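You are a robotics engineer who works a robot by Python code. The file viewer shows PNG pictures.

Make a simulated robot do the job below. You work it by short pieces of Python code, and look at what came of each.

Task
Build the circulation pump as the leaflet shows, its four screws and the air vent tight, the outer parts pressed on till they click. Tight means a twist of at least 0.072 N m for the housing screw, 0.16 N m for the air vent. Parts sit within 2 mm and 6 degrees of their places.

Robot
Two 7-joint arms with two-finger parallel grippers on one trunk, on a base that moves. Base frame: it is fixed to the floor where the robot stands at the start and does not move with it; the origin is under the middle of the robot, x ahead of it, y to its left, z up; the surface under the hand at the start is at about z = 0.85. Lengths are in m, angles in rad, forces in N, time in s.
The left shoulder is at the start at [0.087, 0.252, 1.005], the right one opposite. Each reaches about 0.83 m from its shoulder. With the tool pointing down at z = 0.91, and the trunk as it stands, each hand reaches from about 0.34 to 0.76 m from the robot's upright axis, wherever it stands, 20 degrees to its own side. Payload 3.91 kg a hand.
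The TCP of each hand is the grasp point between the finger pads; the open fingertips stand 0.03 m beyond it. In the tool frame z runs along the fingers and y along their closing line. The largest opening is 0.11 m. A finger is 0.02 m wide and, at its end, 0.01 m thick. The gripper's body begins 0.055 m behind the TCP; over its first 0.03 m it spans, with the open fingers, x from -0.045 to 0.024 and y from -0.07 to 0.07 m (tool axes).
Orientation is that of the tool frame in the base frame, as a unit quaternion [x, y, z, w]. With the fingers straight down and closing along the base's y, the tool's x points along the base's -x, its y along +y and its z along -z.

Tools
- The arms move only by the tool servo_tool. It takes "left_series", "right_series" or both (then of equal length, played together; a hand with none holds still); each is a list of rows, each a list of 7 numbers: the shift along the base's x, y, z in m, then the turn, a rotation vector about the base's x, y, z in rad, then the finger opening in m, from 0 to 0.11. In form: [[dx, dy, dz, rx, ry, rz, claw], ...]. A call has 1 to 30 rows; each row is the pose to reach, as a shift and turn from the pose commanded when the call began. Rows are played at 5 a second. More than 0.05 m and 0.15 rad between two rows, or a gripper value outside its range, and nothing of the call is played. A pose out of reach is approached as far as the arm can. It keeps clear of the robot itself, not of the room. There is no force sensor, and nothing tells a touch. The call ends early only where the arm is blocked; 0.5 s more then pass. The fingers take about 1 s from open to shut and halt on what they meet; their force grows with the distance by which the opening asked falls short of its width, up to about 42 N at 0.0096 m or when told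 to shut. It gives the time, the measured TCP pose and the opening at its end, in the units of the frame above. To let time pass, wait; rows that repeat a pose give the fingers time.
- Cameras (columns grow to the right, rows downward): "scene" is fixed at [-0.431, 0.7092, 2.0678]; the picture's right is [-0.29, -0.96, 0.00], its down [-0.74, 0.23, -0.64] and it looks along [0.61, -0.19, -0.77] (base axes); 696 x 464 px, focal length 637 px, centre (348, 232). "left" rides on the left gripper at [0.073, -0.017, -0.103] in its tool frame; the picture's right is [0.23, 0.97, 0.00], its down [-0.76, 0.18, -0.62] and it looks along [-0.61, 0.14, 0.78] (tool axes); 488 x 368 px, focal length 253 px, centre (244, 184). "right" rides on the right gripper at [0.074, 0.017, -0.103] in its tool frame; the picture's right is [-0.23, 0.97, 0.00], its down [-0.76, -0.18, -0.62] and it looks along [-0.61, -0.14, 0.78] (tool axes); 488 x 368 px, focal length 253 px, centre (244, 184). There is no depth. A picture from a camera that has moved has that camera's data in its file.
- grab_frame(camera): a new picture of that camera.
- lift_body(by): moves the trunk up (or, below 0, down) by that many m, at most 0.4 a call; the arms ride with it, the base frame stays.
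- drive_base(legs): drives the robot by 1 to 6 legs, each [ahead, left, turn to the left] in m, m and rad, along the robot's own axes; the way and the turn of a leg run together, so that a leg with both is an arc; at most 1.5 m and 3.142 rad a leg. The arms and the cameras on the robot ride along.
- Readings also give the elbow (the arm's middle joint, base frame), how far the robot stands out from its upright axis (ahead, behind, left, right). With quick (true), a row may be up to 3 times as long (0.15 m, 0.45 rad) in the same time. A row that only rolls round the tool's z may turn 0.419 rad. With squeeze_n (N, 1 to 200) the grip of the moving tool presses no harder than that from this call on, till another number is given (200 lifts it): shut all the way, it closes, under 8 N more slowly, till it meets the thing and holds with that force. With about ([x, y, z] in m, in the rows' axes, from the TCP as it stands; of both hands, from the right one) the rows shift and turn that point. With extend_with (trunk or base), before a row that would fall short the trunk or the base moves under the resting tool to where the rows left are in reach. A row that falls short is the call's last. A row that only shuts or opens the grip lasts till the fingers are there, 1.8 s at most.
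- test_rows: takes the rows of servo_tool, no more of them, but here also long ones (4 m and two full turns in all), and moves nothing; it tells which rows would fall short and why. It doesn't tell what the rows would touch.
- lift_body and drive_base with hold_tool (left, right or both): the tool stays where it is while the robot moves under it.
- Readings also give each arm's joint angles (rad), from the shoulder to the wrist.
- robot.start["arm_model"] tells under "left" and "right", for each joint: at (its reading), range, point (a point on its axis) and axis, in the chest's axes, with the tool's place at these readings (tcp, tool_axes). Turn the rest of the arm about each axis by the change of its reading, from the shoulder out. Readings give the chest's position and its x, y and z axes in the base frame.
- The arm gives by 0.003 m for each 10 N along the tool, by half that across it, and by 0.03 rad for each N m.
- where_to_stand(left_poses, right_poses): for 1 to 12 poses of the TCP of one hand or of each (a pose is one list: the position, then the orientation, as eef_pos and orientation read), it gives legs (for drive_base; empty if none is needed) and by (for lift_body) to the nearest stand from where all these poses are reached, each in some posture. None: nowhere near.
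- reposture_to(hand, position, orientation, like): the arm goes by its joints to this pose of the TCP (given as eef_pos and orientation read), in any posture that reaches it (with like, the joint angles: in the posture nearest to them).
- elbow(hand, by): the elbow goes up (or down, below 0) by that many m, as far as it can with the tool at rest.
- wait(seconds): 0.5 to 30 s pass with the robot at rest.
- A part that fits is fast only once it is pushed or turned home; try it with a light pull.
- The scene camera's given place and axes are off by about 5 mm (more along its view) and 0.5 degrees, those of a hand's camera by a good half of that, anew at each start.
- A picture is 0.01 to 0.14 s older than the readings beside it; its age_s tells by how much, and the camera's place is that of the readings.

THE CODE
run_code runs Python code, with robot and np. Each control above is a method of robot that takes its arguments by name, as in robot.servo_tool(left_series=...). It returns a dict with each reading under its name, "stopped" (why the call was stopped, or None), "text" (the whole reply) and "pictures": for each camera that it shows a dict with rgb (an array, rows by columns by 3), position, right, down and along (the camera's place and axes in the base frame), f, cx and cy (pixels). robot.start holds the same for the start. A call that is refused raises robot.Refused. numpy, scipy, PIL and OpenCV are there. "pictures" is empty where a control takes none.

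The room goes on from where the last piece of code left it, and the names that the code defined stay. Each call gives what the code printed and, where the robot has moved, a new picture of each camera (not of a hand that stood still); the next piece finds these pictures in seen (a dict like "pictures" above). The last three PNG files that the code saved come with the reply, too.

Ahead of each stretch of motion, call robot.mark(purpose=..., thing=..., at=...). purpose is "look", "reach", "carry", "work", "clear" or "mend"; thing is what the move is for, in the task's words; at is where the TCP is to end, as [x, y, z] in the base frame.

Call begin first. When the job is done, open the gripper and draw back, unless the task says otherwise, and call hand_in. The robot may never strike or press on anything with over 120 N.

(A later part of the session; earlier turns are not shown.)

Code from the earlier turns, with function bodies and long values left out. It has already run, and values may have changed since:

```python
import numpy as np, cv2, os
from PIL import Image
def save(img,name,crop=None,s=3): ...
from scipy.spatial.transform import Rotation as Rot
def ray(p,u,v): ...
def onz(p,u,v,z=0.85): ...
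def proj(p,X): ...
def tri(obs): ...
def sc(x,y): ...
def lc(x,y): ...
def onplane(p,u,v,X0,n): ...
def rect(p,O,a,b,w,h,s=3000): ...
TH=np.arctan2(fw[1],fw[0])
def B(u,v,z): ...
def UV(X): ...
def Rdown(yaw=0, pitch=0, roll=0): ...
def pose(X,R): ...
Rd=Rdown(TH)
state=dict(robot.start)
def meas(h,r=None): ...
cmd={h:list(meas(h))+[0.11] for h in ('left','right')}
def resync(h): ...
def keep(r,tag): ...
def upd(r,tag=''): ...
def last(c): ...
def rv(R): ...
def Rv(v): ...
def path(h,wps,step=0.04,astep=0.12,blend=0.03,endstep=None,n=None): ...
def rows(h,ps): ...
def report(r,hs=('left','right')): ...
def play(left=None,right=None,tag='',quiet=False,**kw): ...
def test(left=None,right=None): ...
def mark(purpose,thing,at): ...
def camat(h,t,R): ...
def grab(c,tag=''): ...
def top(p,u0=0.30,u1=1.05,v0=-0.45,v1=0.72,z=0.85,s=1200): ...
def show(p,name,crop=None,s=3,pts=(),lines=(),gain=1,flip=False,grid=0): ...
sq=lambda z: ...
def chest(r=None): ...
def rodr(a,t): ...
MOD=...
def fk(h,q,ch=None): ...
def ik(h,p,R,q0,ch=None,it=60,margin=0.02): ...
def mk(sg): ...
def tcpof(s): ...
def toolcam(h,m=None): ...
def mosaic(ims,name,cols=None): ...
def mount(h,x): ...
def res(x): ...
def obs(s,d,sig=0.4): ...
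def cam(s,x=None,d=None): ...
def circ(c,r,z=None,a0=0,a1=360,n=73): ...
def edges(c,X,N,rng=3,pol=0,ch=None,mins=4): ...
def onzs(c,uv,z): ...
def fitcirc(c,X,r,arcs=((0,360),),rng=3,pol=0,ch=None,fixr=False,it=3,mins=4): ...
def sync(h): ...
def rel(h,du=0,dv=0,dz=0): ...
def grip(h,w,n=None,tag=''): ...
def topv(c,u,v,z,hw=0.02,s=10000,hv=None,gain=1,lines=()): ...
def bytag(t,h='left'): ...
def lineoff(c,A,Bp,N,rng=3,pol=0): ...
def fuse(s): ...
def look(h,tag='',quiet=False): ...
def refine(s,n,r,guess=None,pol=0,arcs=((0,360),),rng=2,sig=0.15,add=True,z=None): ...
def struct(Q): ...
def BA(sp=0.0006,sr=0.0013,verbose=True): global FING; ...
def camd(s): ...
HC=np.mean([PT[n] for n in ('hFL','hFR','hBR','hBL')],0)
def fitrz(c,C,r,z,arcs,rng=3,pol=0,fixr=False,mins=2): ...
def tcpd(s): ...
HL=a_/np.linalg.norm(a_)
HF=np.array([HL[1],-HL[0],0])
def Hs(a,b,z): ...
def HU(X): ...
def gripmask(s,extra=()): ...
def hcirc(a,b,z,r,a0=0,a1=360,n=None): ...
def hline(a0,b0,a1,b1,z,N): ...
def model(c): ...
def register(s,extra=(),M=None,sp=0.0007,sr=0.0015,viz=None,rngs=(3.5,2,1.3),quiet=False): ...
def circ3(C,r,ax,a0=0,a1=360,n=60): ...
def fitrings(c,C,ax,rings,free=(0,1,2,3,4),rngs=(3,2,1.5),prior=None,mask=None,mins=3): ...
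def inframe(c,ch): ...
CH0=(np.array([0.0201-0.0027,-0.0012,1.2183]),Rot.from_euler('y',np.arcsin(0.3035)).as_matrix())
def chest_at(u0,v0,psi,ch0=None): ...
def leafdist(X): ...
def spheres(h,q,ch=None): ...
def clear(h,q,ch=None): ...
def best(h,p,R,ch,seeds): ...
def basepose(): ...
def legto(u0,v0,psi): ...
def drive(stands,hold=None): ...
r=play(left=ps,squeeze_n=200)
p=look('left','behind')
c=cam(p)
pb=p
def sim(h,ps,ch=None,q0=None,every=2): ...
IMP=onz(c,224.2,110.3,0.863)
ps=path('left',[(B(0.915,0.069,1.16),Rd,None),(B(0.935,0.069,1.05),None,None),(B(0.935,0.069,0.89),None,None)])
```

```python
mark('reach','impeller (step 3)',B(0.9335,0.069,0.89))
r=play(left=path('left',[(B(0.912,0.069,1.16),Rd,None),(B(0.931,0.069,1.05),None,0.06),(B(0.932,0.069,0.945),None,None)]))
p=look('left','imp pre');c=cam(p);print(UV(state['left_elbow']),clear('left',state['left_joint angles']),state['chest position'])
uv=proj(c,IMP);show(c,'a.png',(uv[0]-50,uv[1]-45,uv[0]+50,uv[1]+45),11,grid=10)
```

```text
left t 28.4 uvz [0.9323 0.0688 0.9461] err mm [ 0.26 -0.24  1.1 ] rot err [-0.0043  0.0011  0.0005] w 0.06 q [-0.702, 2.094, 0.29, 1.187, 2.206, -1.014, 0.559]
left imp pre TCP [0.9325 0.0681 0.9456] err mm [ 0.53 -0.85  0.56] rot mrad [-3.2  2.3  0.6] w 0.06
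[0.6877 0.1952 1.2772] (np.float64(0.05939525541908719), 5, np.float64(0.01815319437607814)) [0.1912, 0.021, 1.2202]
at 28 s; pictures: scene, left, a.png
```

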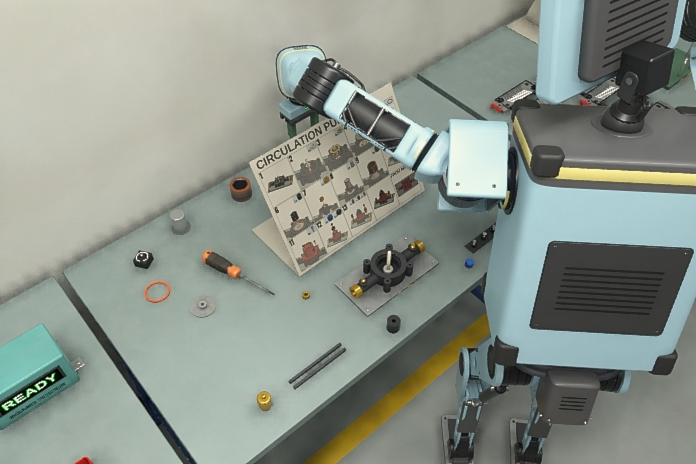

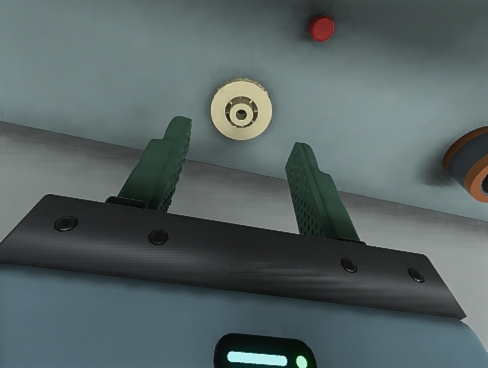

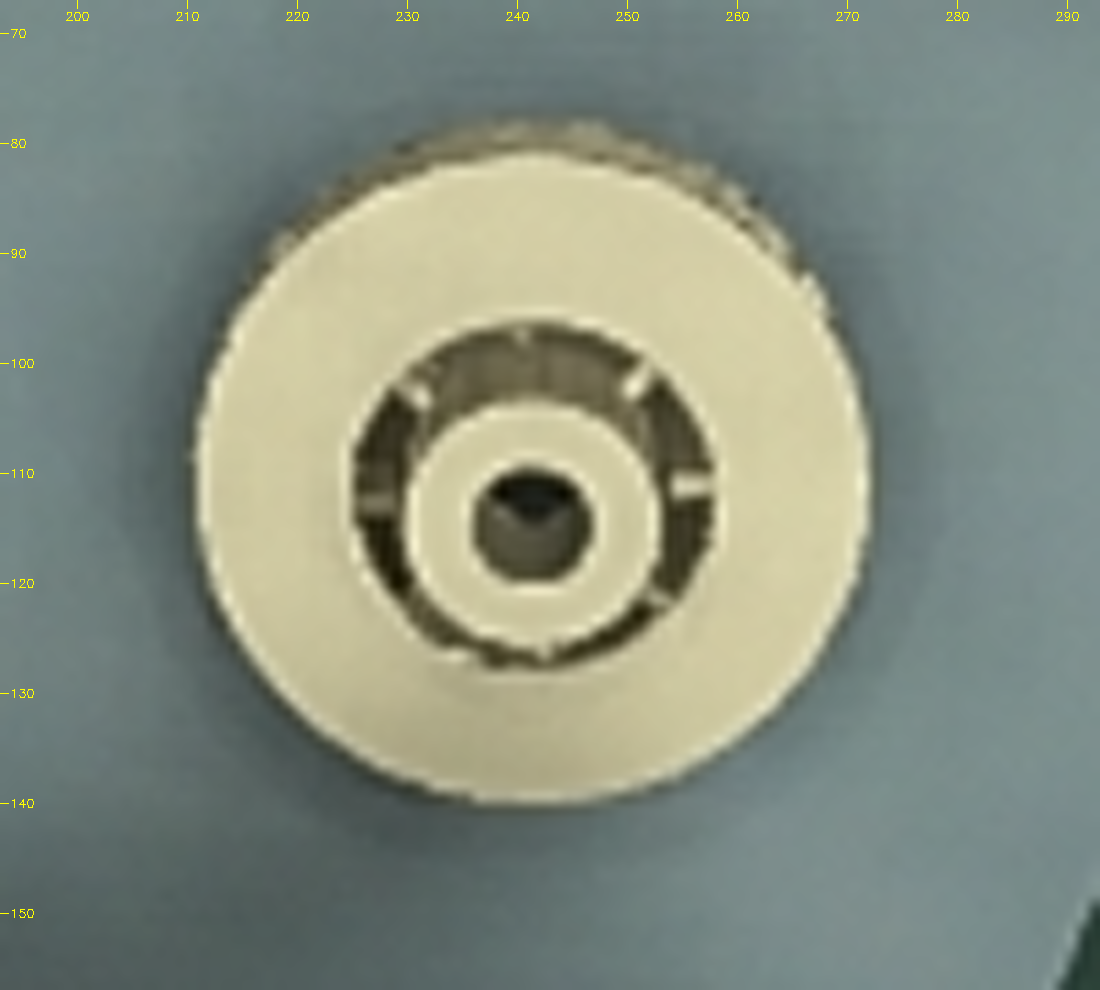

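```python
ZTAB=0.8503
def ringz(c,C,uv_guess,r,arcs=((0,360),),z0=None,pol=0,rng=2):
    """fit a circle, then slide it along the line of sight until it is concentric with the vertical axis through C"""
    X,r0,e,E=fitcirc(c,onz(c,*uv_guess,z0 or C[2]),r,arcs,rng,pol);o=c['position'];d=X-o
    k=((C-o)[:2]@d[:2])/(d[:2]@d[:2]);Xn=o+d*k
    print('ring z',round(Xn[2],4),'r',round(r0*k*1e3,2),'side miss',np.round(UV(Xn-C)[:2]*1e3,2),'e',round(e,2));return Xn,r0*k
for z in (0.858,0.860,0.862):
    X,r0,e,E=fitcirc(c,onz(c,241.5,111.5,z),0.0235,((0,360),),2,-1);print(z,UV(X),r0,e)
    Eb=edges(c,*[a for a in circ3(np.r_[X[:2],ZTAB],r0,np.array([0,0,1.]),160,200,20)],2,1,(0,0,1),1.5);print('bottom r',np.median(np.linalg.norm(onzs(c,Eb,ZTAB)[:,:2]-X[:2],axis=1)))
    ringz(c,X,(241.4,114.6),0.0087,((60,300),),pol=-1);ringz(c,X,(241.4,114.6),0.0042,pol=1)
    X2,r2,e,E=fitcirc(cam(pb),X,0.0235,((-120,120),),2,-1);print('from above',UV(X2),r2)
```

```text
0.858 [0.9367 0.0683 0.858 ] 0.024007521012529225 0.06263682828583708
bottom r 0.02499789784053674
ring z 0.862 r 9.08 side miss [-0.01  0.04] e 0.05
ring z 0.862 r 4.23 side miss [-0.01  0.04] e 0.04
from above [0.9359 0.0692 0.858 ] 0.02411196651072713
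0.86 [0.9359 0.0682 0.86  ] 0.023755243009685754 0.061963819253822716
bottom r 0.024217948459764313
ring z 0.864 r 8.98 side miss [-0.01  0.04] e 0.04
ring z 0.864 r 4.19 side miss [-0.01  0.04] e 0.04
from above [0.9351 0.0692 0.86  ] 0.02399873684514364
0.862 [0.935 0.068 0.862] 0.02350296609678657 0.061291110507691315
bottom r 0.023419007878831298
ring z 0.8659 r 8.88 side miss [-0.01  0.04] e 0.04
ring z 0.8659 r 4.14 side miss [-0.01  0.04] e 0.04
from above [0.9343 0.0692 0.862 ] 0.023885506252822042
at 28 s; pictures: none, as the robot has not moved
```

```python
IMP=B(0.9352,0.0681,0.8615)
def goal(h,s,X): # command that brings the TCP, as seen in shot s, to X
    return s['cmd'][0]+(np.asarray(X)-tcpd(s)[0])
g=goal('left',p,IMP+[0,0,0.03-0.0008]);mark('reach','impeller (step 3)',g)
r=play(left=path('left',[(g+[0,0,0.02],None,0.028),(g,None,None)],step=0.02,endstep=0.004),quiet=True)
p1=look('left','imp low')
grip('left',0.0,18)
p=look('left','imp gripped');c=cam(p)
X,r0,e,E=fitcirc(c,IMP,0.0235,((-35,35),(150,210)),3,-1);print(UV(X),r0,e,UV(X-p['_t']))
X2,_=ringz(c,X,proj(c,X+[0,0,.004]),0.0042,pol=1)
uv=proj(c,IMP);show(c,'a.png',(uv[0]-55,uv[1]-50,uv[0]+55,uv[1]+50),9,grid=10,lines=[circ(X,r0)],gain=1.3)
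```

```text
left imp low TCP [0.9364 0.0696 0.8901] err mm [ 1.75  0.64 -0.07] rot mrad [-3.   3.5  3.2] w 0.0285
left t 31.0 uvz [0.9371 0.0692 0.891 ] err mm [2.4  0.29 0.86] rot err [ 0.0047 -0.0031  0.0044] w 0.0159 q [-0.916, 2.122, 0.368, 1.094, 2.265, -0.923, 0.51]
left imp gripped TCP [0.9367 0.0695 0.8907] err mm [2.07 0.52 0.57] rot mrad [ 1.9 -3.7  3.1] w 0.0159
[0.9347 0.0692 0.8615] 0.023257832692113442 0.04935021701846232 [-0.0021 -0.0003 -0.0292]
ring z 0.865 r 4.13 side miss [ 0.02 -0.08] e 0.08
at 31 s; pictures: scene, left, a.png
```

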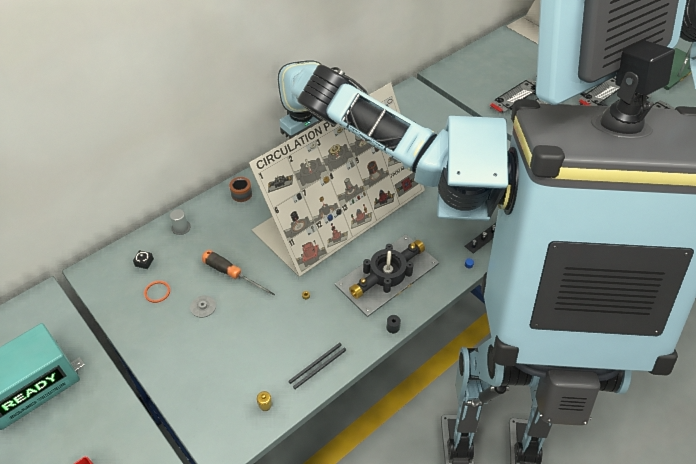

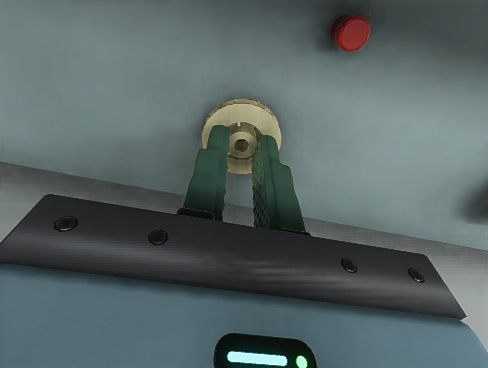

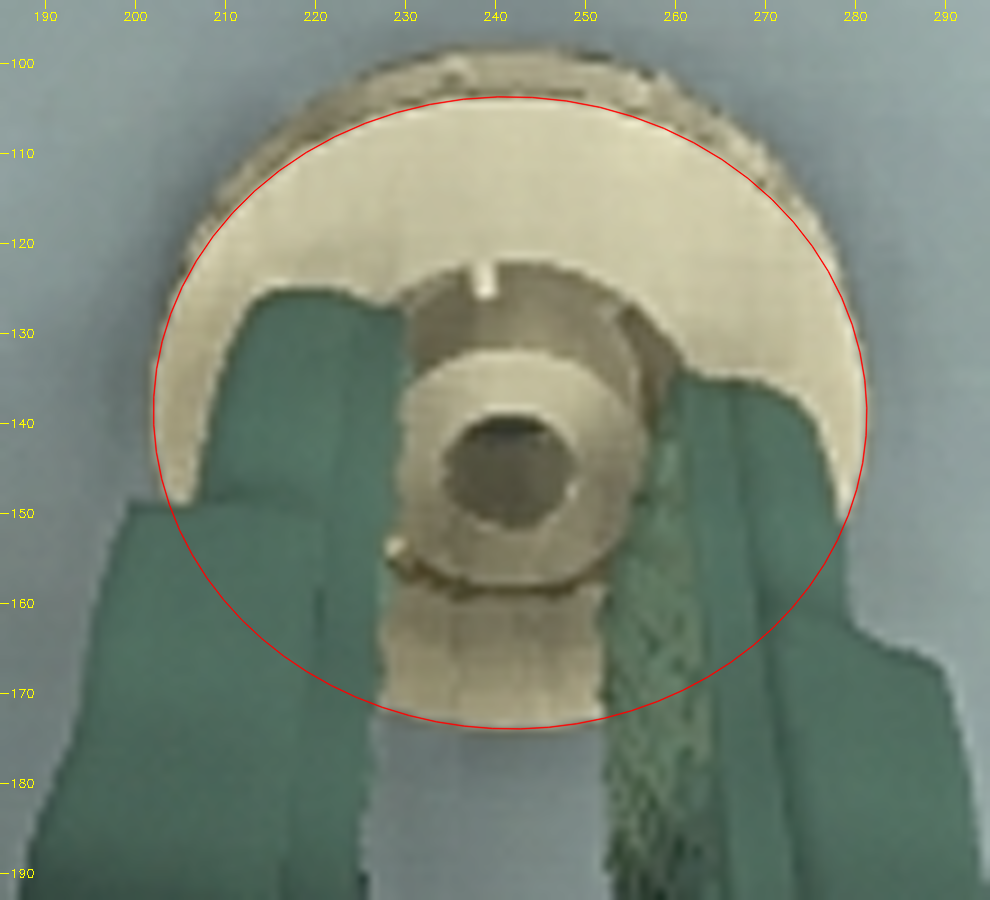

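```python
mark('carry','impeller (step 3)',Hs(0,0,0.905))
r=play(left=path('left',[(rel('left',0,0,0.15),None,None),(B(0.91,0.066,1.18),None,None),(B(0.84,0.05,1.185),None,None)],blend=0.05))
p=look('left','imp lifted')
CH0=(np.array([0.0174,-0.0012,1.219]),CH0[1])
def check(h,stand,targets,seed,ch0=None):
    ch=chest_at(stand[0],stand[1],np.radians(stand[2]),ch0);q=np.array(seed);sg=1 if h=='left' else -1
    print('shoulder',UV(ch[0]+ch[1]@[0.02,.252*sg,0]),'corner u',round(stand[0]+0.045*np.cos(np.radians(stand[2]))+0.16*abs(np.sin(np.radians(stand[2]))),3))
    for n,X,yaw in targets:
        q,e=ik(h,X,Rdown(TH+np.radians(yaw)),q,ch,it=100);J=fk(h,q,ch)[2]
        print(' ',n,'e',round(e,3),np.round(q,2),'d',round(np.linalg.norm(J[5]-J[1]),3),'elbow',np.round(UV(J[3]),2),'clr',np.round(clear(h,q,ch),3))
    return q
TA=[('H hi',Hs(0,0,1.01),0),('H lo',Hs(0,0,.905),0),('disc',B(.70,.552,.885),0),('oring',B(.802,.61,.88),0),('oring hi',B(.78,.58,.97),0),('rotor',B(.376,.267,.89),0),('rotor hi',B(.376,.267,.98),0),('bush',B(.568,.359,.88),0)]
for st in ((0.06,0.352,-30),(0.04,0.39,-35)): check('left',st,TA,state['left_joint angles'])
```

```text
left t 33.6 uvz [0.8413 0.0518 1.1866] err mm [1.3  1.77 1.6 ] rot err [ 0.0067 -0.0027  0.0044] w 0.0158 q [0.15, 2.145, 0.082, 1.569, 2.135, -1.482, 0.833]
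left imp lifted TCP [0.8404 0.0509 1.1865] err mm [0.38 0.89 1.46] rot mrad [ 4.  -4.3  3.7] w 0.0158
shoulder [0.217  0.551  1.2129] corner u 0.179
  H hi e 0.059 [-1.13  2.55  1.39  1.92  1.63 -1.33  1.83] d 0.418 elbow [0.55 0.55 1.25] clr [ 0.163 17.     0.387]
  H lo e 0.082 [-1.13  2.55  1.12  1.93  1.53 -1.05  1.84] d 0.415 elbow [0.55 0.55 1.24] clr [ 0.118 17.     0.385]
  disc e 0.0 [-1.12  1.96  0.95  1.54  1.65 -1.08  0.84] d 0.502 elbow [0.5  0.74 1.22] clr [ 0.143 13.     0.256]
  oring e 0.0 [-1.13  2.25  0.6   0.88  2.28 -1.01  0.25] d 0.605 elbow [0.53 0.66 1.22] clr [ 0.225 13.     0.155]
  oring hi e 0.0 [-0.78  2.19  0.49  1.17  2.14 -1.1   0.45] d 0.566 elbow [0.52 0.68 1.28] clr [ 0.175 13.     0.176]
  rotor e 0.05 [-1.13  2.55  1.01  2.28  1.32 -1.06  2.23] d 0.323 elbow [0.55 0.55 1.23] clr [ 0.208 17.     0.394]
  rotor hi e 0.024 [-1.13  2.55  1.3   2.31  1.51 -1.31  2.23] d 0.315 elbow [0.55 0.55 1.24] clr [ 0.243 17.     0.394]
  bush e 0.0 [-1.13  2.33  0.95  1.89  1.49 -1.04  1.59] d 0.425 elbow [0.54 0.62 1.23] clr [ 0.039 17.     0.375]
shoulder [0.2137 0.5745 1.2129] corner u 0.169
  H hi e 0.054 [-1.13  2.55  1.38  1.82  1.64 -1.34  1.82] d 0.441 elbow [0.54 0.54 1.25] clr [ 0.164 17.     0.391]
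  H lo e 0.077 [-1.13  2.55  1.12  1.84  1.56 -1.05  1.83] d 0.436 elbow [0.55 0.54 1.24] clr [ 0.119 17.     0.39 ]
  disc e 0.0 [-1.12  1.93  0.94  1.52  1.66 -1.09  0.88] d 0.506 elbow [0.5  0.74 1.22] clr [ 0.143 13.     0.256]
  oring e 0.0 [-1.13  2.2   0.6   0.86  2.28 -1.01  0.29] d 0.606 elbow [0.54 0.66 1.22] clr [ 0.225 13.     0.155]
  oring hi e 0.0 [-0.77  2.15  0.48  1.16  2.13 -1.11  0.49] d 0.569 elbow [0.52 0.69 1.28] clr [ 0.175 13.     0.176]
  rotor e 0.045 [-1.13  2.55  1.02  2.2   1.36 -1.05  2.23] d 0.346 elbow [0.55 0.54 1.24] clr [ 0.21  17.     0.398]
  rotor hi e 0.018 [-1.13  2.55  1.3   2.22  1.53 -1.31  2.22] d 0.34 elbow [0.54 0.54 1.24] clr [ 0.245 17.     0.399]
  bush e 0.0 [-1.13  2.31  0.95  1.83  1.52 -1.04  1.59] d 0.439 elbow [0.54 0.62 1.23] clr [ 0.039 17.     0.375]
at 34 s; pictures: scene, left
```

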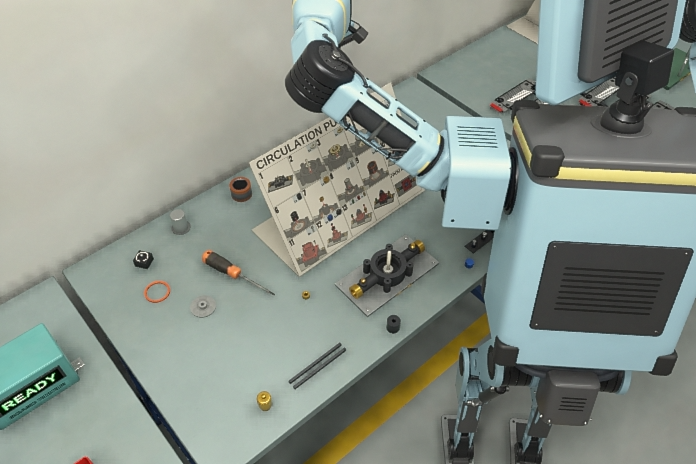

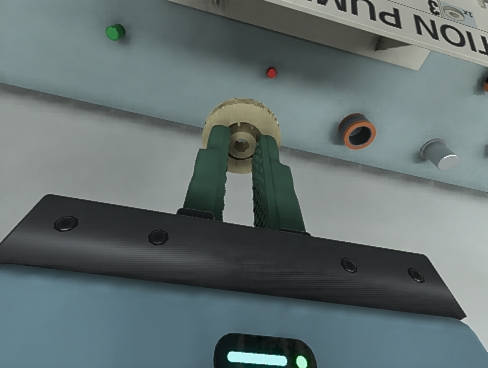

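```python
def ikc(h,p,R,q0,ch=None,it=25):
    q,e=ik(h,p,R,q0,ch,it=100);lo,hi=MOD[h]['rng'].T
    if e>2e-3: return q,e
    for k in range(it):
        t,Rq,J,A=fk(h,q,ch);Jm=np.r_[np.cross(A,t-J).T,0.3*A.T];n=np.linalg.svd(Jm)[2][-1]
        g=(np.exp(-(q-lo)/0.2)-np.exp(-(hi-q)/0.2))@n
        q2,e2=ik(h,p,R,q+n*np.clip(g*0.5,-.1,.1),ch,it=10)
        if e2>2e-3: break
        q,e=q2,e2
    return q,e
def check(h,stand,targets,seed,ch0=None):
    ch=chest_at(stand[0],stand[1],np.radians(stand[2]),ch0);sg=1 if h=='left' else -1;lo,hi=MOD[h]['rng'].T
    print(np.round(stand,3),'shoulder',UV(ch[0]+ch[1]@[0.02,.252*sg,0]),'corner u',round(stand[0]+0.045*np.cos(np.radians(stand[2]))+0.16*abs(np.sin(np.radians(stand[2]))),3))
    for n,X,yaw in targets:
        q,e=ikc(h,X,Rdown(TH+np.radians(yaw)) if np.isscalar(yaw) else yaw,seed,ch);J=fk(h,q,ch)[2];m=np.minimum(q-lo,hi-q)
        print('  %-9s'%n,'e',round(e,3),np.round(q,2),'margin',round(m.min(),2),m.argmin()+1,'d',round(np.linalg.norm(J[5]-J[1]),3),'elbow',np.round(UV(J[3]),2),'clr',np.round(clear(h,q,ch),3))
def standfor(h,us,vs,psi,ch0=None):
    ch=chest_at(0,0,np.radians(psi),ch0);s=UV(ch[0]+ch[1]@[0.02,.252*(1 if h=='left' else -1),0]);return (us-s[0],vs-s[1],psi)
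seed=[0.2,2.2,0.2,1.8,2.1,-1.3,1.0]
for st in ((0.21,0.54,-50),(0.21,0.55,-60),(0.20,0.56,-70)): check('left',standfor('left',*st),TA,seed)
```

```text
[ -0.006   0.407 -50.   ] shoulder [0.21   0.54   1.2129] corner u 0.146
  H hi      e 0.0 [-0.88  2.45  1.    1.74  1.82 -1.22  1.79] margin 0.12 2 d 0.459 elbow [0.52 0.47 1.3 ] clr [ 0.167 17.     0.41 ]
  H lo      e 0.0 [-1.03  2.52  0.87  1.67  1.73 -1.    1.82] margin 0.04 2 d 0.474 elbow [0.52 0.44 1.26] clr [ 0.117 17.     0.41 ]
  disc      e 0.0 [ 0.3   1.56 -0.41  1.5   1.59 -1.15  0.8 ] margin 0.85 6 d 0.509 elbow [0.48 0.73 1.2 ] clr [ 0.144 13.     0.256]
  oring     e 0.0 [ 0.84  1.21 -0.42  0.8   1.25 -1.45  0.29] margin 0.55 6 d 0.613 elbow [0.5  0.67 1.12] clr [ 0.225 13.     0.155]
  oring hi  e 0.0 [-0.41  1.82  0.21  1.12  1.99 -1.2   0.46] margin 0.74 1 d 0.574 elbow [0.51 0.68 1.26] clr [ 0.175 13.     0.176]
  rotor     e 0.0 [-0.99  2.45  0.78  2.19  1.36 -0.95  2.36] margin 0.11 2 d 0.346 elbow [0.53 0.46 1.26] clr [ 0.225 17.     0.412]
  rotor hi  e 0.0 [-0.82  2.36  0.9   2.28  1.6  -1.11  2.26] margin 0.21 2 d 0.322 elbow [0.53 0.5  1.3 ] clr [ 0.251 17.     0.415]
  bush      e 0.0 [-0.75  2.13  0.4   1.88  1.64 -0.81  1.55] margin 0.4 1 d 0.426 elbow [0.53 0.58 1.28] clr [ 0.039 17.     0.378]
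[ -0.025   0.456 -60.   ] shoulder [0.21   0.55   1.2129] corner u 0.136
  H hi      e 0.0 [-0.8   2.33  0.86  1.7   1.86 -1.19  1.77] margin 0.23 2 d 0.467 elbow [0.52 0.46 1.31] clr [ 0.166 17.     0.415]
  H lo      e 0.0 [-0.96  2.42  0.74  1.64  1.8  -0.95  1.79] margin 0.15 2 d 0.482 elbow [0.52 0.43 1.27] clr [ 0.117 17.     0.417]
  disc      e 0.0 [ 0.6   1.75 -0.95  1.5   1.83 -0.94  0.79] margin 0.82 2 d 0.509 elbow [0.5  0.71 1.25] clr [ 0.144 13.     0.256]
  oring     e 0.0 [ 0.71  1.45 -0.75  0.81  1.73 -1.24  0.33] margin 0.77 6 d 0.612 elbow [0.52 0.68 1.17] clr [ 0.225 13.     0.155]
  oring hi  e 0.0 [ 0.61  1.68 -0.67  1.13  1.83 -1.29  0.52] margin 0.71 6 d 0.573 elbow [0.51 0.7  1.24] clr [ 0.175 13.     0.176]
  rotor     e 0.0 [-0.91  2.35  0.67  2.17  1.4  -0.9   2.36] margin 0.22 2 d 0.354 elbow [0.52 0.46 1.27] clr [ 0.225 17.     0.419]
  rotor hi  e 0.0 [-0.72  2.24  0.77  2.25  1.62 -1.09  2.25] margin 0.26 4 d 0.331 elbow [0.53 0.5  1.31] clr [ 0.251 17.     0.418]
  bush      e 0.0 [-0.61  1.99  0.26  1.86  1.64 -0.83  1.56] margin 0.54 1 d 0.43 elbow [0.54 0.59 1.28] clr [ 0.039 17.     0.377]
[ -0.048   0.508 -70.   ] shoulder [0.2    0.56   1.2129] corner u 0.118
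  H hi      e 0.0 [-0.69  2.22  0.7   1.64  1.9  -1.17  1.72] margin 0.35 2 d 0.481 elbow [0.51 0.46 1.31] clr [ 0.166 17.     0.427]
  H lo      e 0.0 [-0.89  2.3   0.6   1.57  1.88 -0.91  1.72] margin 0.26 2 d 0.495 elbow [0.5  0.43 1.28] clr [ 0.117 17.     0.432]
  disc      e 0.0 [ 0.82  1.83 -1.3   1.45  1.98 -0.86  0.73] margin 0.74 2 d 0.519 elbow [0.5  0.69 1.27] clr [ 0.144 13.     0.256]
  oring     e 0.0 [ 0.85  1.56 -1.27  0.71  2.16 -1.12  0.23] margin 0.68 4 d 0.621 elbow [0.52 0.65 1.19] clr [ 0.225 13.     0.155]
  oring hi  e 0.0 [ 0.89  1.78 -1.13  1.06  2.01 -1.21  0.46] margin 0.78 2 d 0.583 elbow [0.51 0.69 1.26] clr [ 0.175 13.     0.176]
  rotor     e 0.0 [-0.81  2.22  0.53  2.12  1.46 -0.86  2.31] margin 0.34 1 d 0.367 elbow [0.51 0.46 1.28] clr [ 0.225 17.     0.433]
  rotor hi  e 0.0 [-0.57  2.12  0.58  2.2   1.65 -1.08  2.21] margin 0.31 4 d 0.345 elbow [0.51 0.5  1.31] clr [ 0.251 17.     0.43 ]
  bush      e 0.0 [-0.39  1.75  0.13  1.81  1.57 -0.98  1.53] margin 0.7 4 d 0.443 elbow [0.53 0.61 1.24] clr [ 0.039 17.     0.379]
at 34 s; pictures: none, as the robot has not moved
```

```python
st=standfor('left',0.215,0.55,-60)
r=drive([(st[0],st[1],np.radians(st[2]))])
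ps=path('left',[(B(0.53,0.22,1.08),Rd,None),(Hs(0,0,1.03),None,None),(Hs(0,0,0.985),None,None)],endstep=0.006)
sim('left',ps);test(left=ps)
```

```text
legs [[-0.514  0.154 -0.265]]
stopped None stand [-0.0169  0.4439  0.    ] -59.05114118730825 t 37.2
left [0.658  0.3753 1.1871] err [2.6 5.1 2.1] [ 2.3 -3.8  5.6]
right [0.2557 0.1328 1.4099] err [ 5.4 -0.4  2. ] [-0.7 -0.5  7. ]
[0.6456 0.3584 1.1768] e 0.0 clear [ 0.118 17.     0.305] elbow [0.4894 0.6237 1.3899] [ 0.12  2.16  0.1   1.61  2.15 -1.44  0.89]
[0.6041 0.3088 1.1421] e 0.0 clear [ 0.134 17.     0.349] elbow [0.4908 0.5876 1.401 ] [-0.03  2.24  0.18  1.72  2.18 -1.29  1.12]
[0.5605 0.2565 1.1055] e 0.0 clear [ 0.154 17.     0.392] elbow [0.4887 0.5341 1.4101] [-0.19  2.36  0.26  1.78  2.22 -1.13  1.34]
[0.518  0.2069 1.065 ] e 0.0 clear [ 0.17  17.     0.429] elbow [0.4815 0.4723 1.4086] [-0.36  2.5   0.34  1.79  2.25 -0.99  1.52]
[0.4903 0.1767 1.017 ] e 0.0 clear [ 0.17  17.     0.445] elbow [0.4883 0.4326 1.3799] [-0.53  2.55  0.46  1.77  2.16 -0.92  1.66]
[0.4898 0.1761 0.9908] e 0.0001 clear [ 0.157 17.     0.44 ] elbow [0.4934 0.4238 1.3653] [-0.6   2.55  0.46  1.77  2.11 -0.88  1.69]
[0.4898 0.1761 0.985 ] e 0.0001 clear [ 0.154 17.     0.439] elbow [0.4945 0.4219 1.3619] [-0.61  2.55  0.46  1.76  2.1  -0.87  1.7 ]
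every row is in reach
at 37 s; pictures: scene, right, left
```

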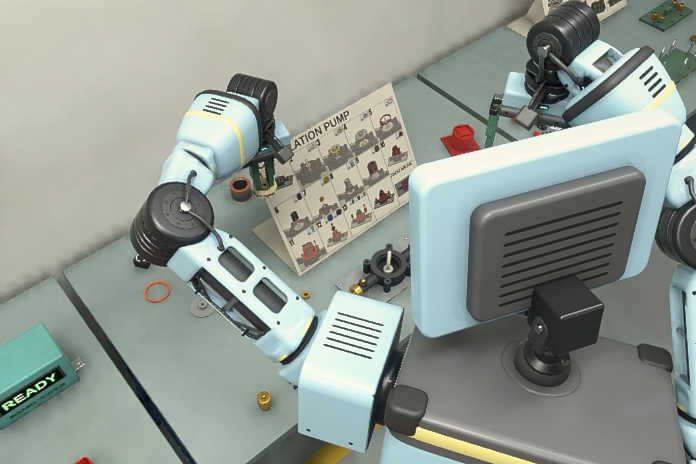

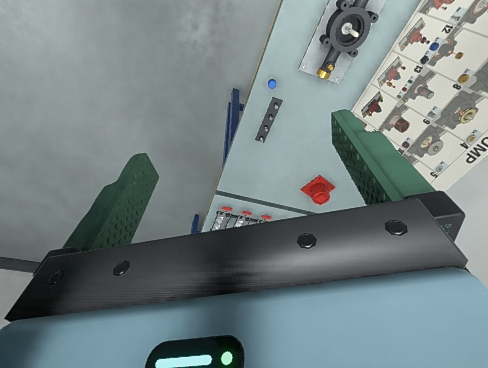

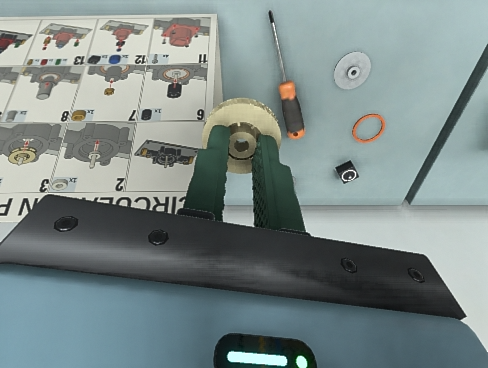

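```python
def softsync(h,tag):
    s=look(h,tag);t,R,_,_=fk(h,state[h+'_joint angles'])
    cmd[h][0]=(2*s['_t']+t)/3;cmd[h][1]=Rv(rv(R@s['_R'].T)/3)@s['_R'];return s
pA=softsync('left','standA');prA=softsync('right','standA')
mark('carry','impeller (step 3)',Hs(0,0,0.905))
r=play(left=path('left',[(B(0.53,0.22,1.08),Rd,None),(Hs(0.002,0,1.03),None,None),(Hs(0.002,0,0.984),None,None)],endstep=0.006))
def cyl(t,R,z0,z1,r): return np.concatenate([circ(t+R@[0,0,z],r) for z in (z0,z1)])
p=look('left','imp over');t,R=register(p,extra=[cyl(p['_t'],p['_R'],.025,.042,.026)],viz='b.png');c=camd(p)
ringsI=[(0,.0235,-30,30,0),(0,.0235,130,230,-1),(.0038,.00415,0,354,1)]
C1,a1,L_=fitrings(c,t+R@[0.002,0,0.0305],-R[:,2],ringsI,free=(0,1,2));print('tool',R.T@(C1-t))
show(c,'a.png',(185,80,300,190),9,lines=L_,gain=1.3)
```

```text
left standA TCP [0.6581 0.3745 1.1865] err mm [2.74 4.28 1.45] rot mrad [ 0.6 -2.7  5.1] w 0.0158
right standA TCP [0.2556 0.1333 1.4099] err mm [ 5.33 -0.01  2.01] rot mrad [-2.3 -0.4  6.9] w 0.1096
left t 40.0 uvz [0.4923 0.1765 0.9836] err mm [ 0.52  0.44 -0.4 ] rot err [ 0.0024 -0.0015  0.0005] w 0.0158 q [-0.719, 2.41, 0.677, 1.758, 1.916, -1.028, 1.78]
left imp over TCP [0.492  0.1765 0.9836] err mm [ 0.2   0.43 -0.39] rot mrad [ 1.1 -1.9  1.1] w 0.0158
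reg imp over d [ 0.74 -0.25 -1.14] [-0.25  0.15 -1.14] sd [0.11 0.1  0.12] inl 305 / 328 med 0.13 TCP H [  2.94   0.2  982.47] tilt [ 0.8 -1.8 -0.1]
fit H [  1.04  -0.27 953.38] tilt deg [-0.1 -0. ] res [(7, -0.48, 0.48), (16, -0.01, 0.09), (59, 0.14, 0.15)]
tool [ 0.002  -0.0005  0.0291]
at 40 s; pictures: scene, left, b.png, a.png
```

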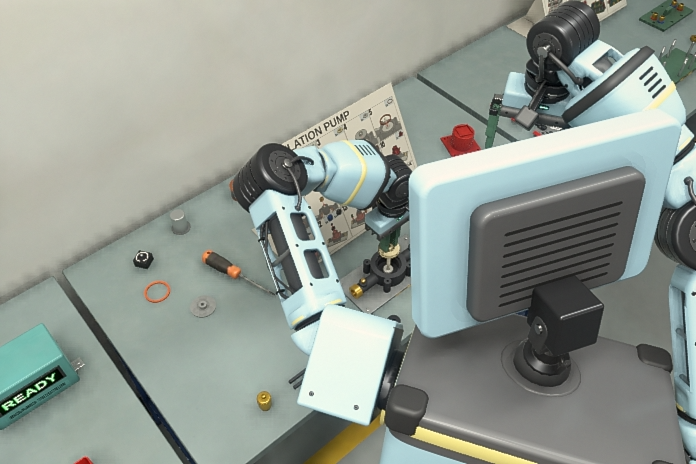

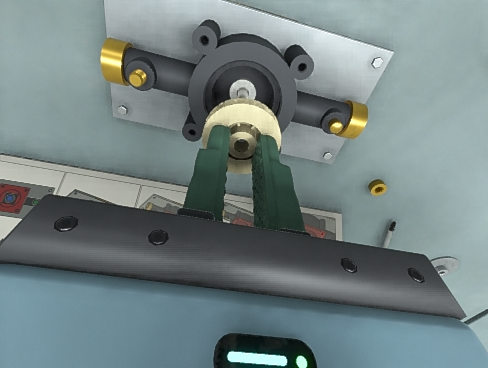

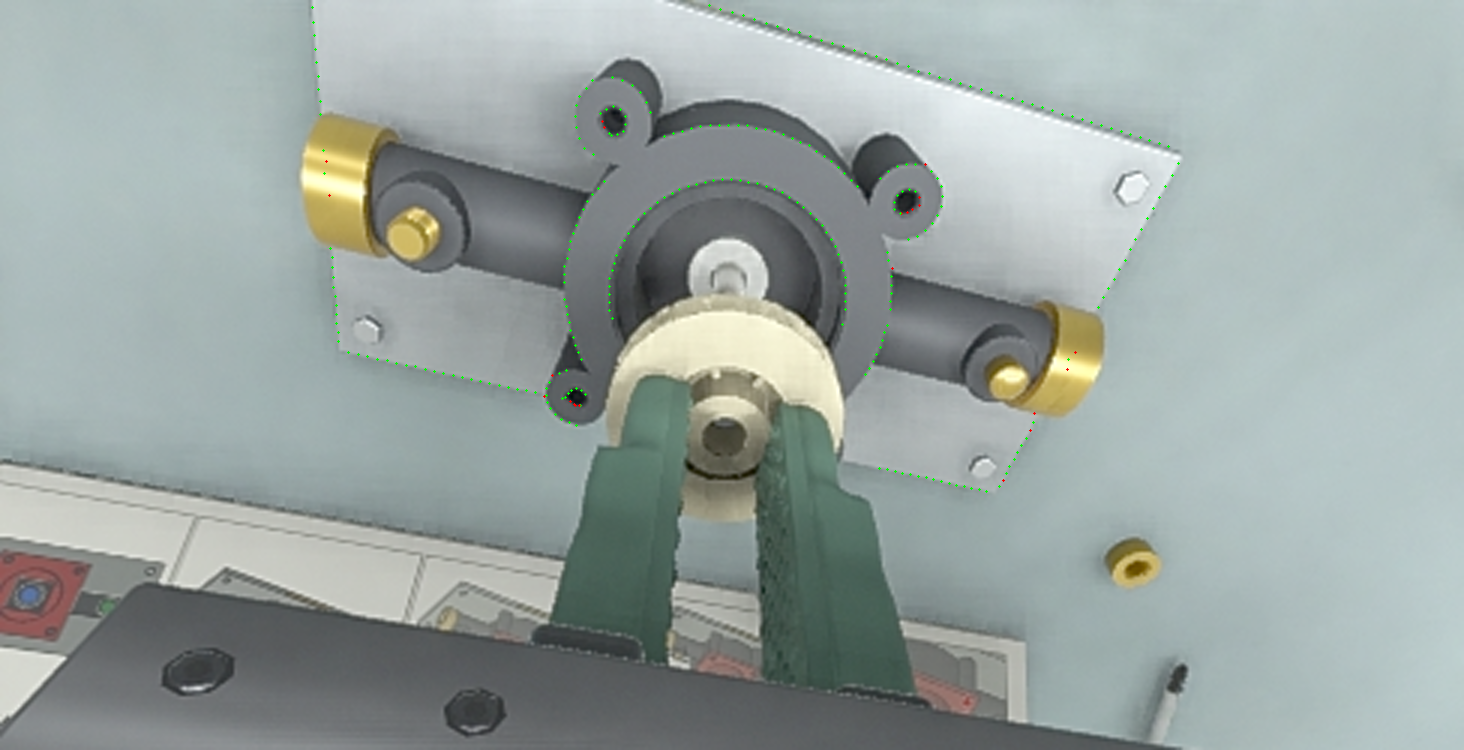

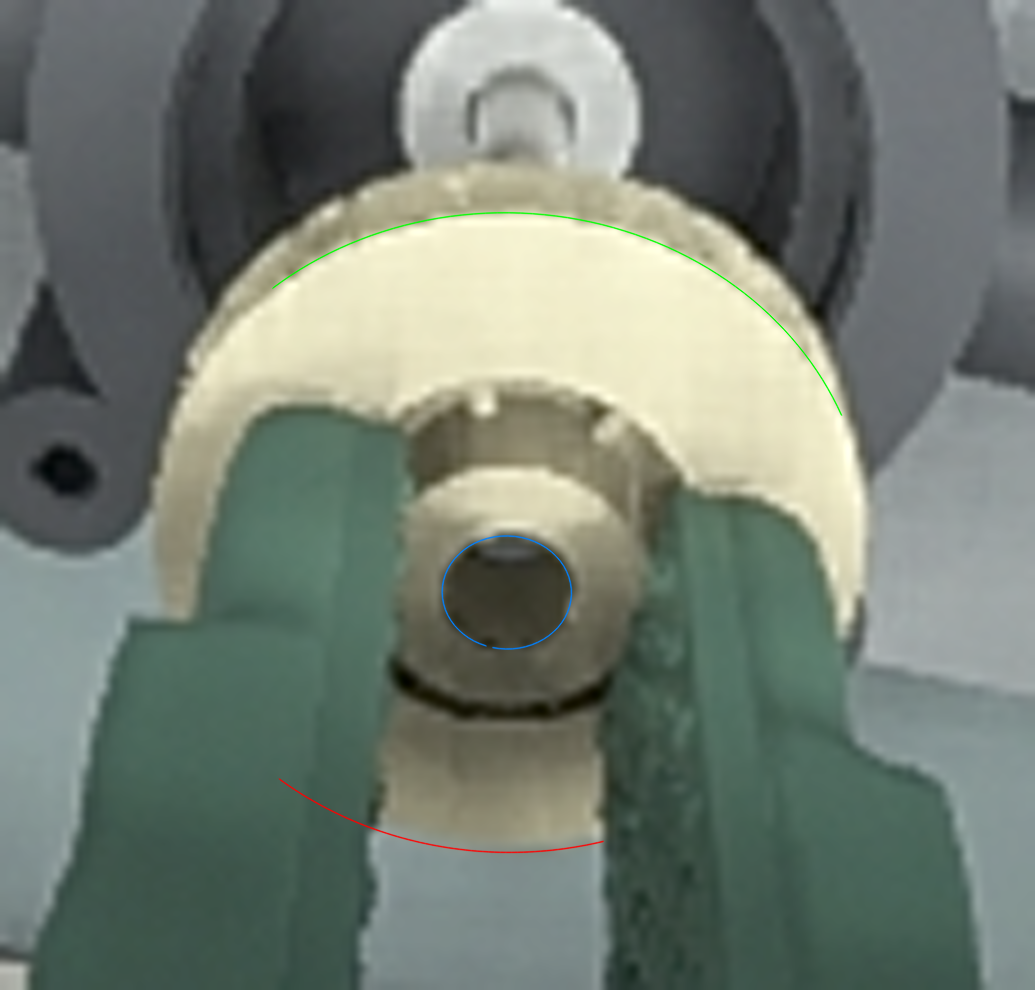

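```python
for zt in (0.030,0.0306):
    X,r0,e,E=fitcirc(c,t+R@[0.0015,0,zt],0.0234,((-8,14),(95,110),(130,230),(250,265)),2,0,(1,0,-1),mins=2);print(zt,np.round(HU(X)*1e3,2),r0,e,R.T@(X-t))
    ringz(c,X,proj(c,X+[0,0,.004]),0.0042,pol=1)
pg=bytag('imp gripped');cg=camd(pg);tg,Rg=tcpd(pg)
X,r0,e,E=fitcirc(cg,tg+Rg@[0.0015,0,0.0303],0.0234,((-8,14),(95,110),(130,230),(250,265)),2,0,(1,0,-1),mins=2);print(r0,e,Rg.T@(X-tg))
ringz(cg,X,proj(cg,X+[0,0,.004]),0.0042,pol=1)
```

```text
0.03 [  1.3   -0.05 952.47] 0.023357009763464828 0.13969383759442414 [ 0.0017 -0.0003  0.03  ]
ring z 0.9566 r 4.33 side miss [ 0.01 -0.05] e 0.08
0.0306 [  1.63   0.02 951.87] 0.023462718423794743 0.14017117127734097 [ 0.0014 -0.0002  0.0306]
ring z 0.956 r 4.35 side miss [ 0.01 -0.05] e 0.09
0.02345269828880431 0.10339173077436072 [ 0.0015 -0.0002  0.0303]
ring z 0.8638 r 4.16 side miss [ 0.01 -0.05] e 0.08
at 40 s; pictures: none, as the robot has not moved
```

```python
def tohole(s,off,extra_r=0.026,z=(.025,.042)):
    t,R=register(s,extra=[cyl(s['_t'],s['_R'],z[0],z[1],extra_r)]);X=t+R@np.array(off);print('part H',np.round(HU(X)*1e3,2),'cmd H',np.round(HU(cmd[s['cam']][0])*1e3,2));return HU(X)
def relH(h,a=0,b=0,dz=0): return cmd[h][0]+HF*a+HL*b+np.array([0,0,dz])
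offI=[0.0015,-0.0002,0.0413]
r=play(left=path('left',[(relH('left',-0.00145,0,-0.005),None,None)],n=2),quiet=True)
p=look('left','imp tip');e=tohole(p,offI)
```

```text
left imp tip TCP [0.4921 0.1761 0.9786] err mm [ 1.77  0.02 -0.36] rot mrad [ 2.1 -2.8  0.3] w 0.0158
reg imp tip d [-0.88 -0.66 -0.38] [-0.72  1.04 -0.81] sd [0.11 0.1  0.13] inl 304 / 329 med 0.13 TCP H [  1.44  -0.63 978.26] tilt [ 1.4 -1.8 -0.5]
part H [  0.02  -0.79 936.95] cmd H [  0.55  -0.   979.  ]
at 41 s; pictures: scene, left
```

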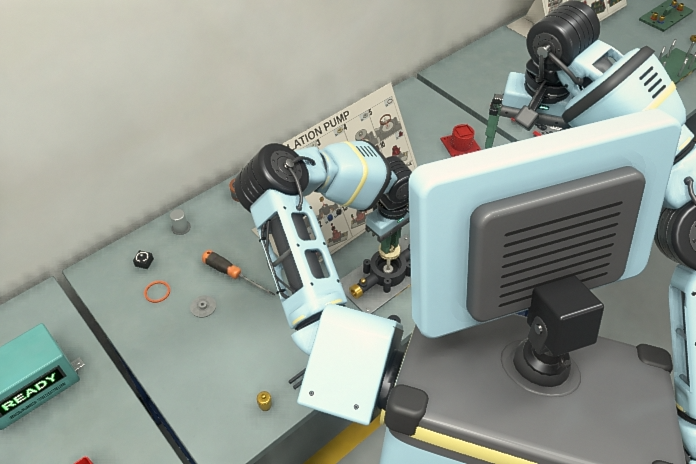

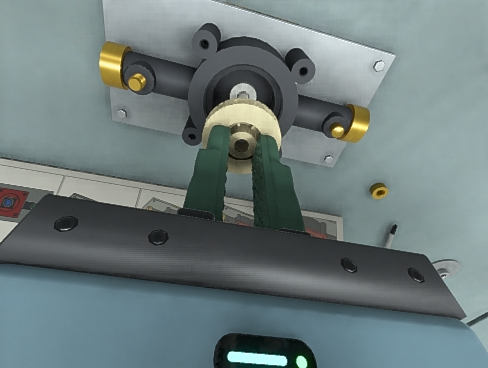

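```python
r=play(left=path('left',[(relH('left',0,0.0006,-0.003),None,None),(relH('left',0,0.0006,-0.018),None,None)],step=0.004,endstep=0.004,blend=0.001),quiet=True)
p=look('left','imp on');e=tohole(p,offI);c=camd(p)
show(c,'a.png',(185,80,300,190),7,gain=1.3)
```

```text
left imp on TCP [0.49   0.1762 0.9605] err mm [-0.31 -0.48 -0.46] rot mrad [ 3.  -1.6 -0.6] w 0.0158
reg imp on d [0.3  0.12 0.28] [-1.08  0.79  0.42] sd [0.09 0.08 0.11] inl 308 / 331 med 0.13 TCP H [  0.53   0.24 960.83] tilt [ 2.  -0.8 -0.2]
part H [ -0.93   0.1  919.52] cmd H [  0.55   0.6  961.  ]
at 42 s; pictures: scene, left, a.png
```

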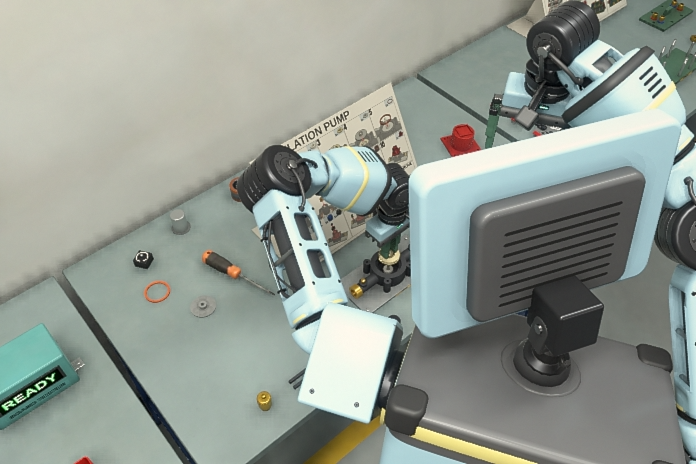

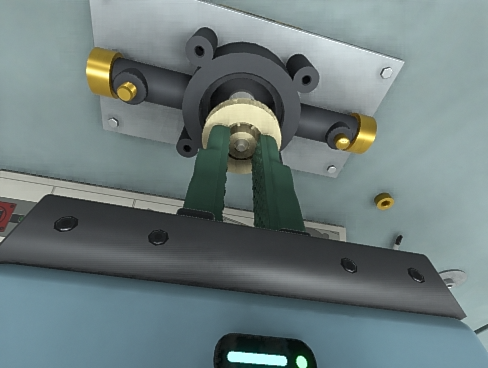

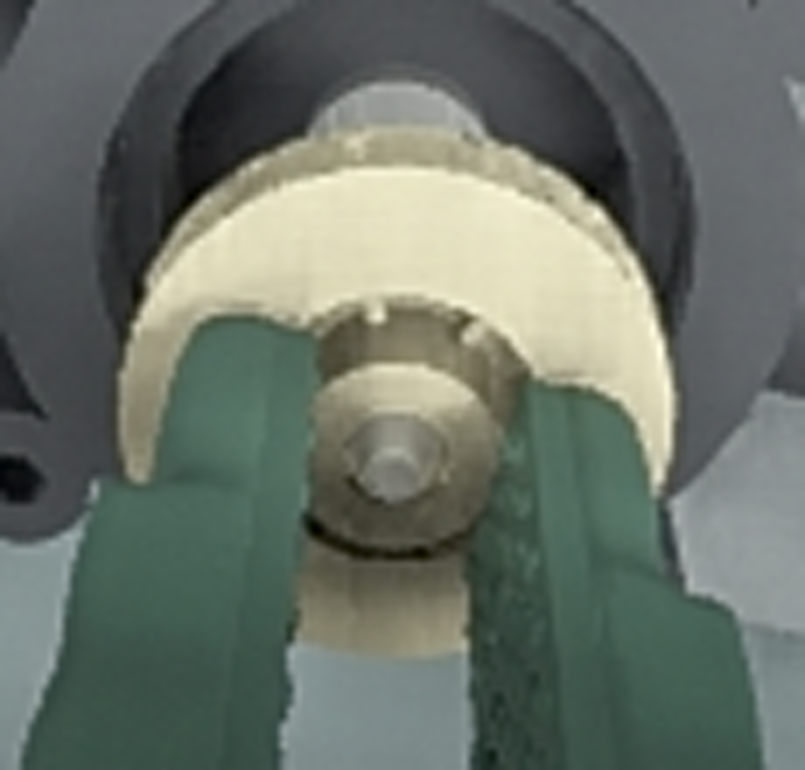

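```python
t,R=tcpd(p)
X,r0,e,E=fitcirc(c,t+R@[0.0015,0,0.0303],0.0234,((-8,14),(95,110),(130,230),(250,265)),2,0,(1,0,-1),mins=2);print(np.round(HU(X)*1e3,2),r0,e,R.T@(X-t))
r=play(left=path('left',[(relH('left',0.0003,0,-0.048),None,None)],step=0.012,endstep=0.003),quiet=True)
p=look('left','imp seated');e=tohole(p,offI);c=camd(p);t,R=tcpd(p)
X,r0,e,E=fitcirc(c,t+R@[0.0015,0,0.0303],0.0234,((95,110),(130,230),(250,265)),2,0,(1,0,-1),mins=2);print(np.round(HU(X)*1e3,2),r0,e,R.T@(X-t))
show(c,'a.png',(175,70,310,205),7,gain=1.3)
```

```text
[ -0.99   0.21 930.52] 0.023423293064056952 0.11648832938507964 [ 0.0016 -0.0001  0.0303]
left imp seated TCP [0.4891 0.1775 0.9147] err mm [-1.49  0.81  1.72] rot mrad [ 0.4 -0.3 -0.3] w 0.0158
reg imp seated d [ 1.27 -1.1  -1.04] [-0.89  0.32  1.33] sd [0.05 0.05 0.09] inl 246 / 325 med 0.23 TCP H [  0.63   0.31 913.68] tilt [-0.5  0.1  1. ]
part H [ -0.87   0.07 872.38] cmd H [  0.85   0.6  913.  ]
[ -0.33   0.09 883.38] 0.023889440168410343 0.11973664060600103 [ 0.001  -0.0002  0.0303]
at 44 s; pictures: scene, left, a.png
```

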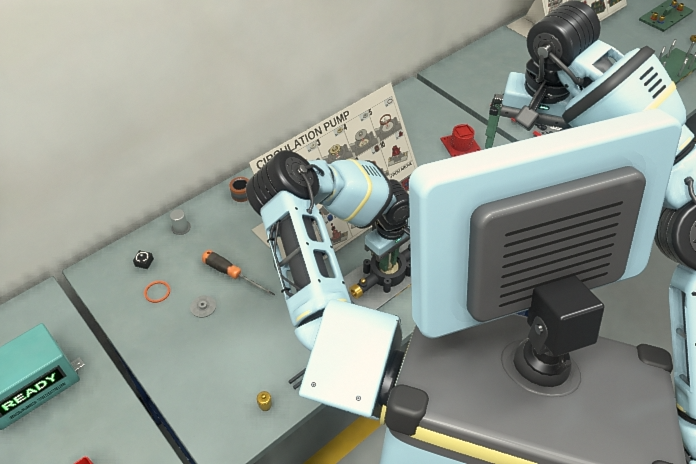

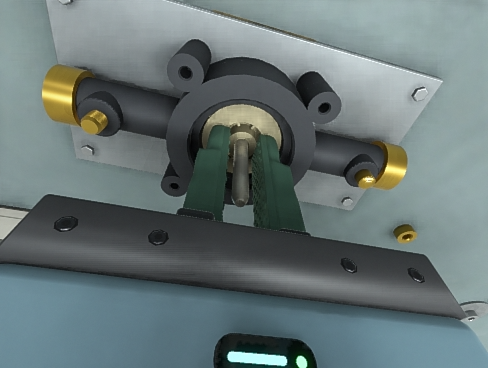

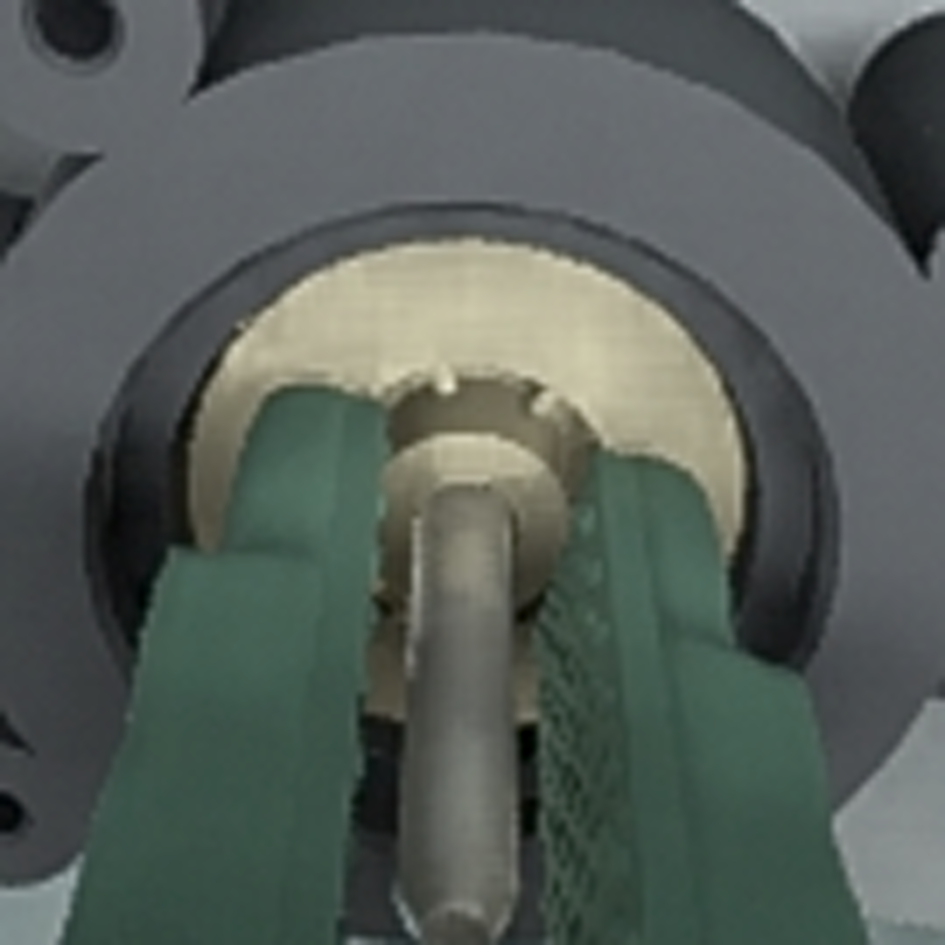

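```python
mark('clear','impeller (step 3)',Hs(0,0,0.985))
grip('left',0.023)
r=play(left=path('left',[(rel('left',0,0,0.02),None,None),(rel('left',0,0,0.072),None,0.04)],step=0.03),quiet=True)
p2=look('left','imp done');register(p2);c=camd(p2)
ringz(c,HC,proj(c,Hs(0,0,.8835)),0.0235,((100,260),),z0=0.8835,pol=-1)
DISC=B(0.700,0.5525,0.857)
mark('reach','bearing disc (step 4)',DISC+[0,0,0.026])
r=play(left=path('left',[(B(0.58,0.40,0.985),None,None),(B(0.699,0.5525,0.965),None,None),(B(0.699,0.5525,0.935),None,None)],blend=0.08))
p=look('left','disc pre');c=cam(p);uv=proj(c,DISC)
mosaic([show(camd(p2),None,(180,40,305,160),5.5,gain=1.2),show(c,None,(uv[0]-50,uv[1]-50,uv[0]+50,uv[1]+45),7,grid=10)],'a.png')
```

```text
left t 44.5 uvz [0.4908 0.1788 0.9142] err mm [0.17 2.14 1.2 ] rot err [-0.0015 -0.0024 -0.0015] w 0.023 q [-0.862, 2.45, 0.641, 1.719, 1.84, -0.888, 1.815]
left imp done TCP [0.4904 0.1759 0.9851] err mm [-0.22 -0.82  0.1 ] rot mrad [ 0.6 -3.   0. ] w 0.0399
reg imp done d [ 0.67  0.26 -0.53] [-0.86  0.04 -0.25] sd [0.11 0.11 0.12] inl 304 / 337 med 0.12 TCP H [  1.31   0.05 984.58] tilt [-0.2 -3.  -0.2]
ring z 0.8826 r 23.92 side miss [-0.04  0.17] e 0.06
left t 49.6 uvz [0.6975 0.5526 0.9359] err mm [-1.53  0.09  0.9 ] rot err [ 0.0004 -0.002   0.0005] w 0.0399 q [-0.321, 1.134, 0.784, 1.62, 1.223, -1.684, 0.773]
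left disc pre TCP [0.6973 0.5518 0.9354] err mm [-1.68 -0.69  0.43] rot mrad [ 0.2 -1.2  0.8] w 0.0399
at 50 s; pictures: scene, left, a.png
```

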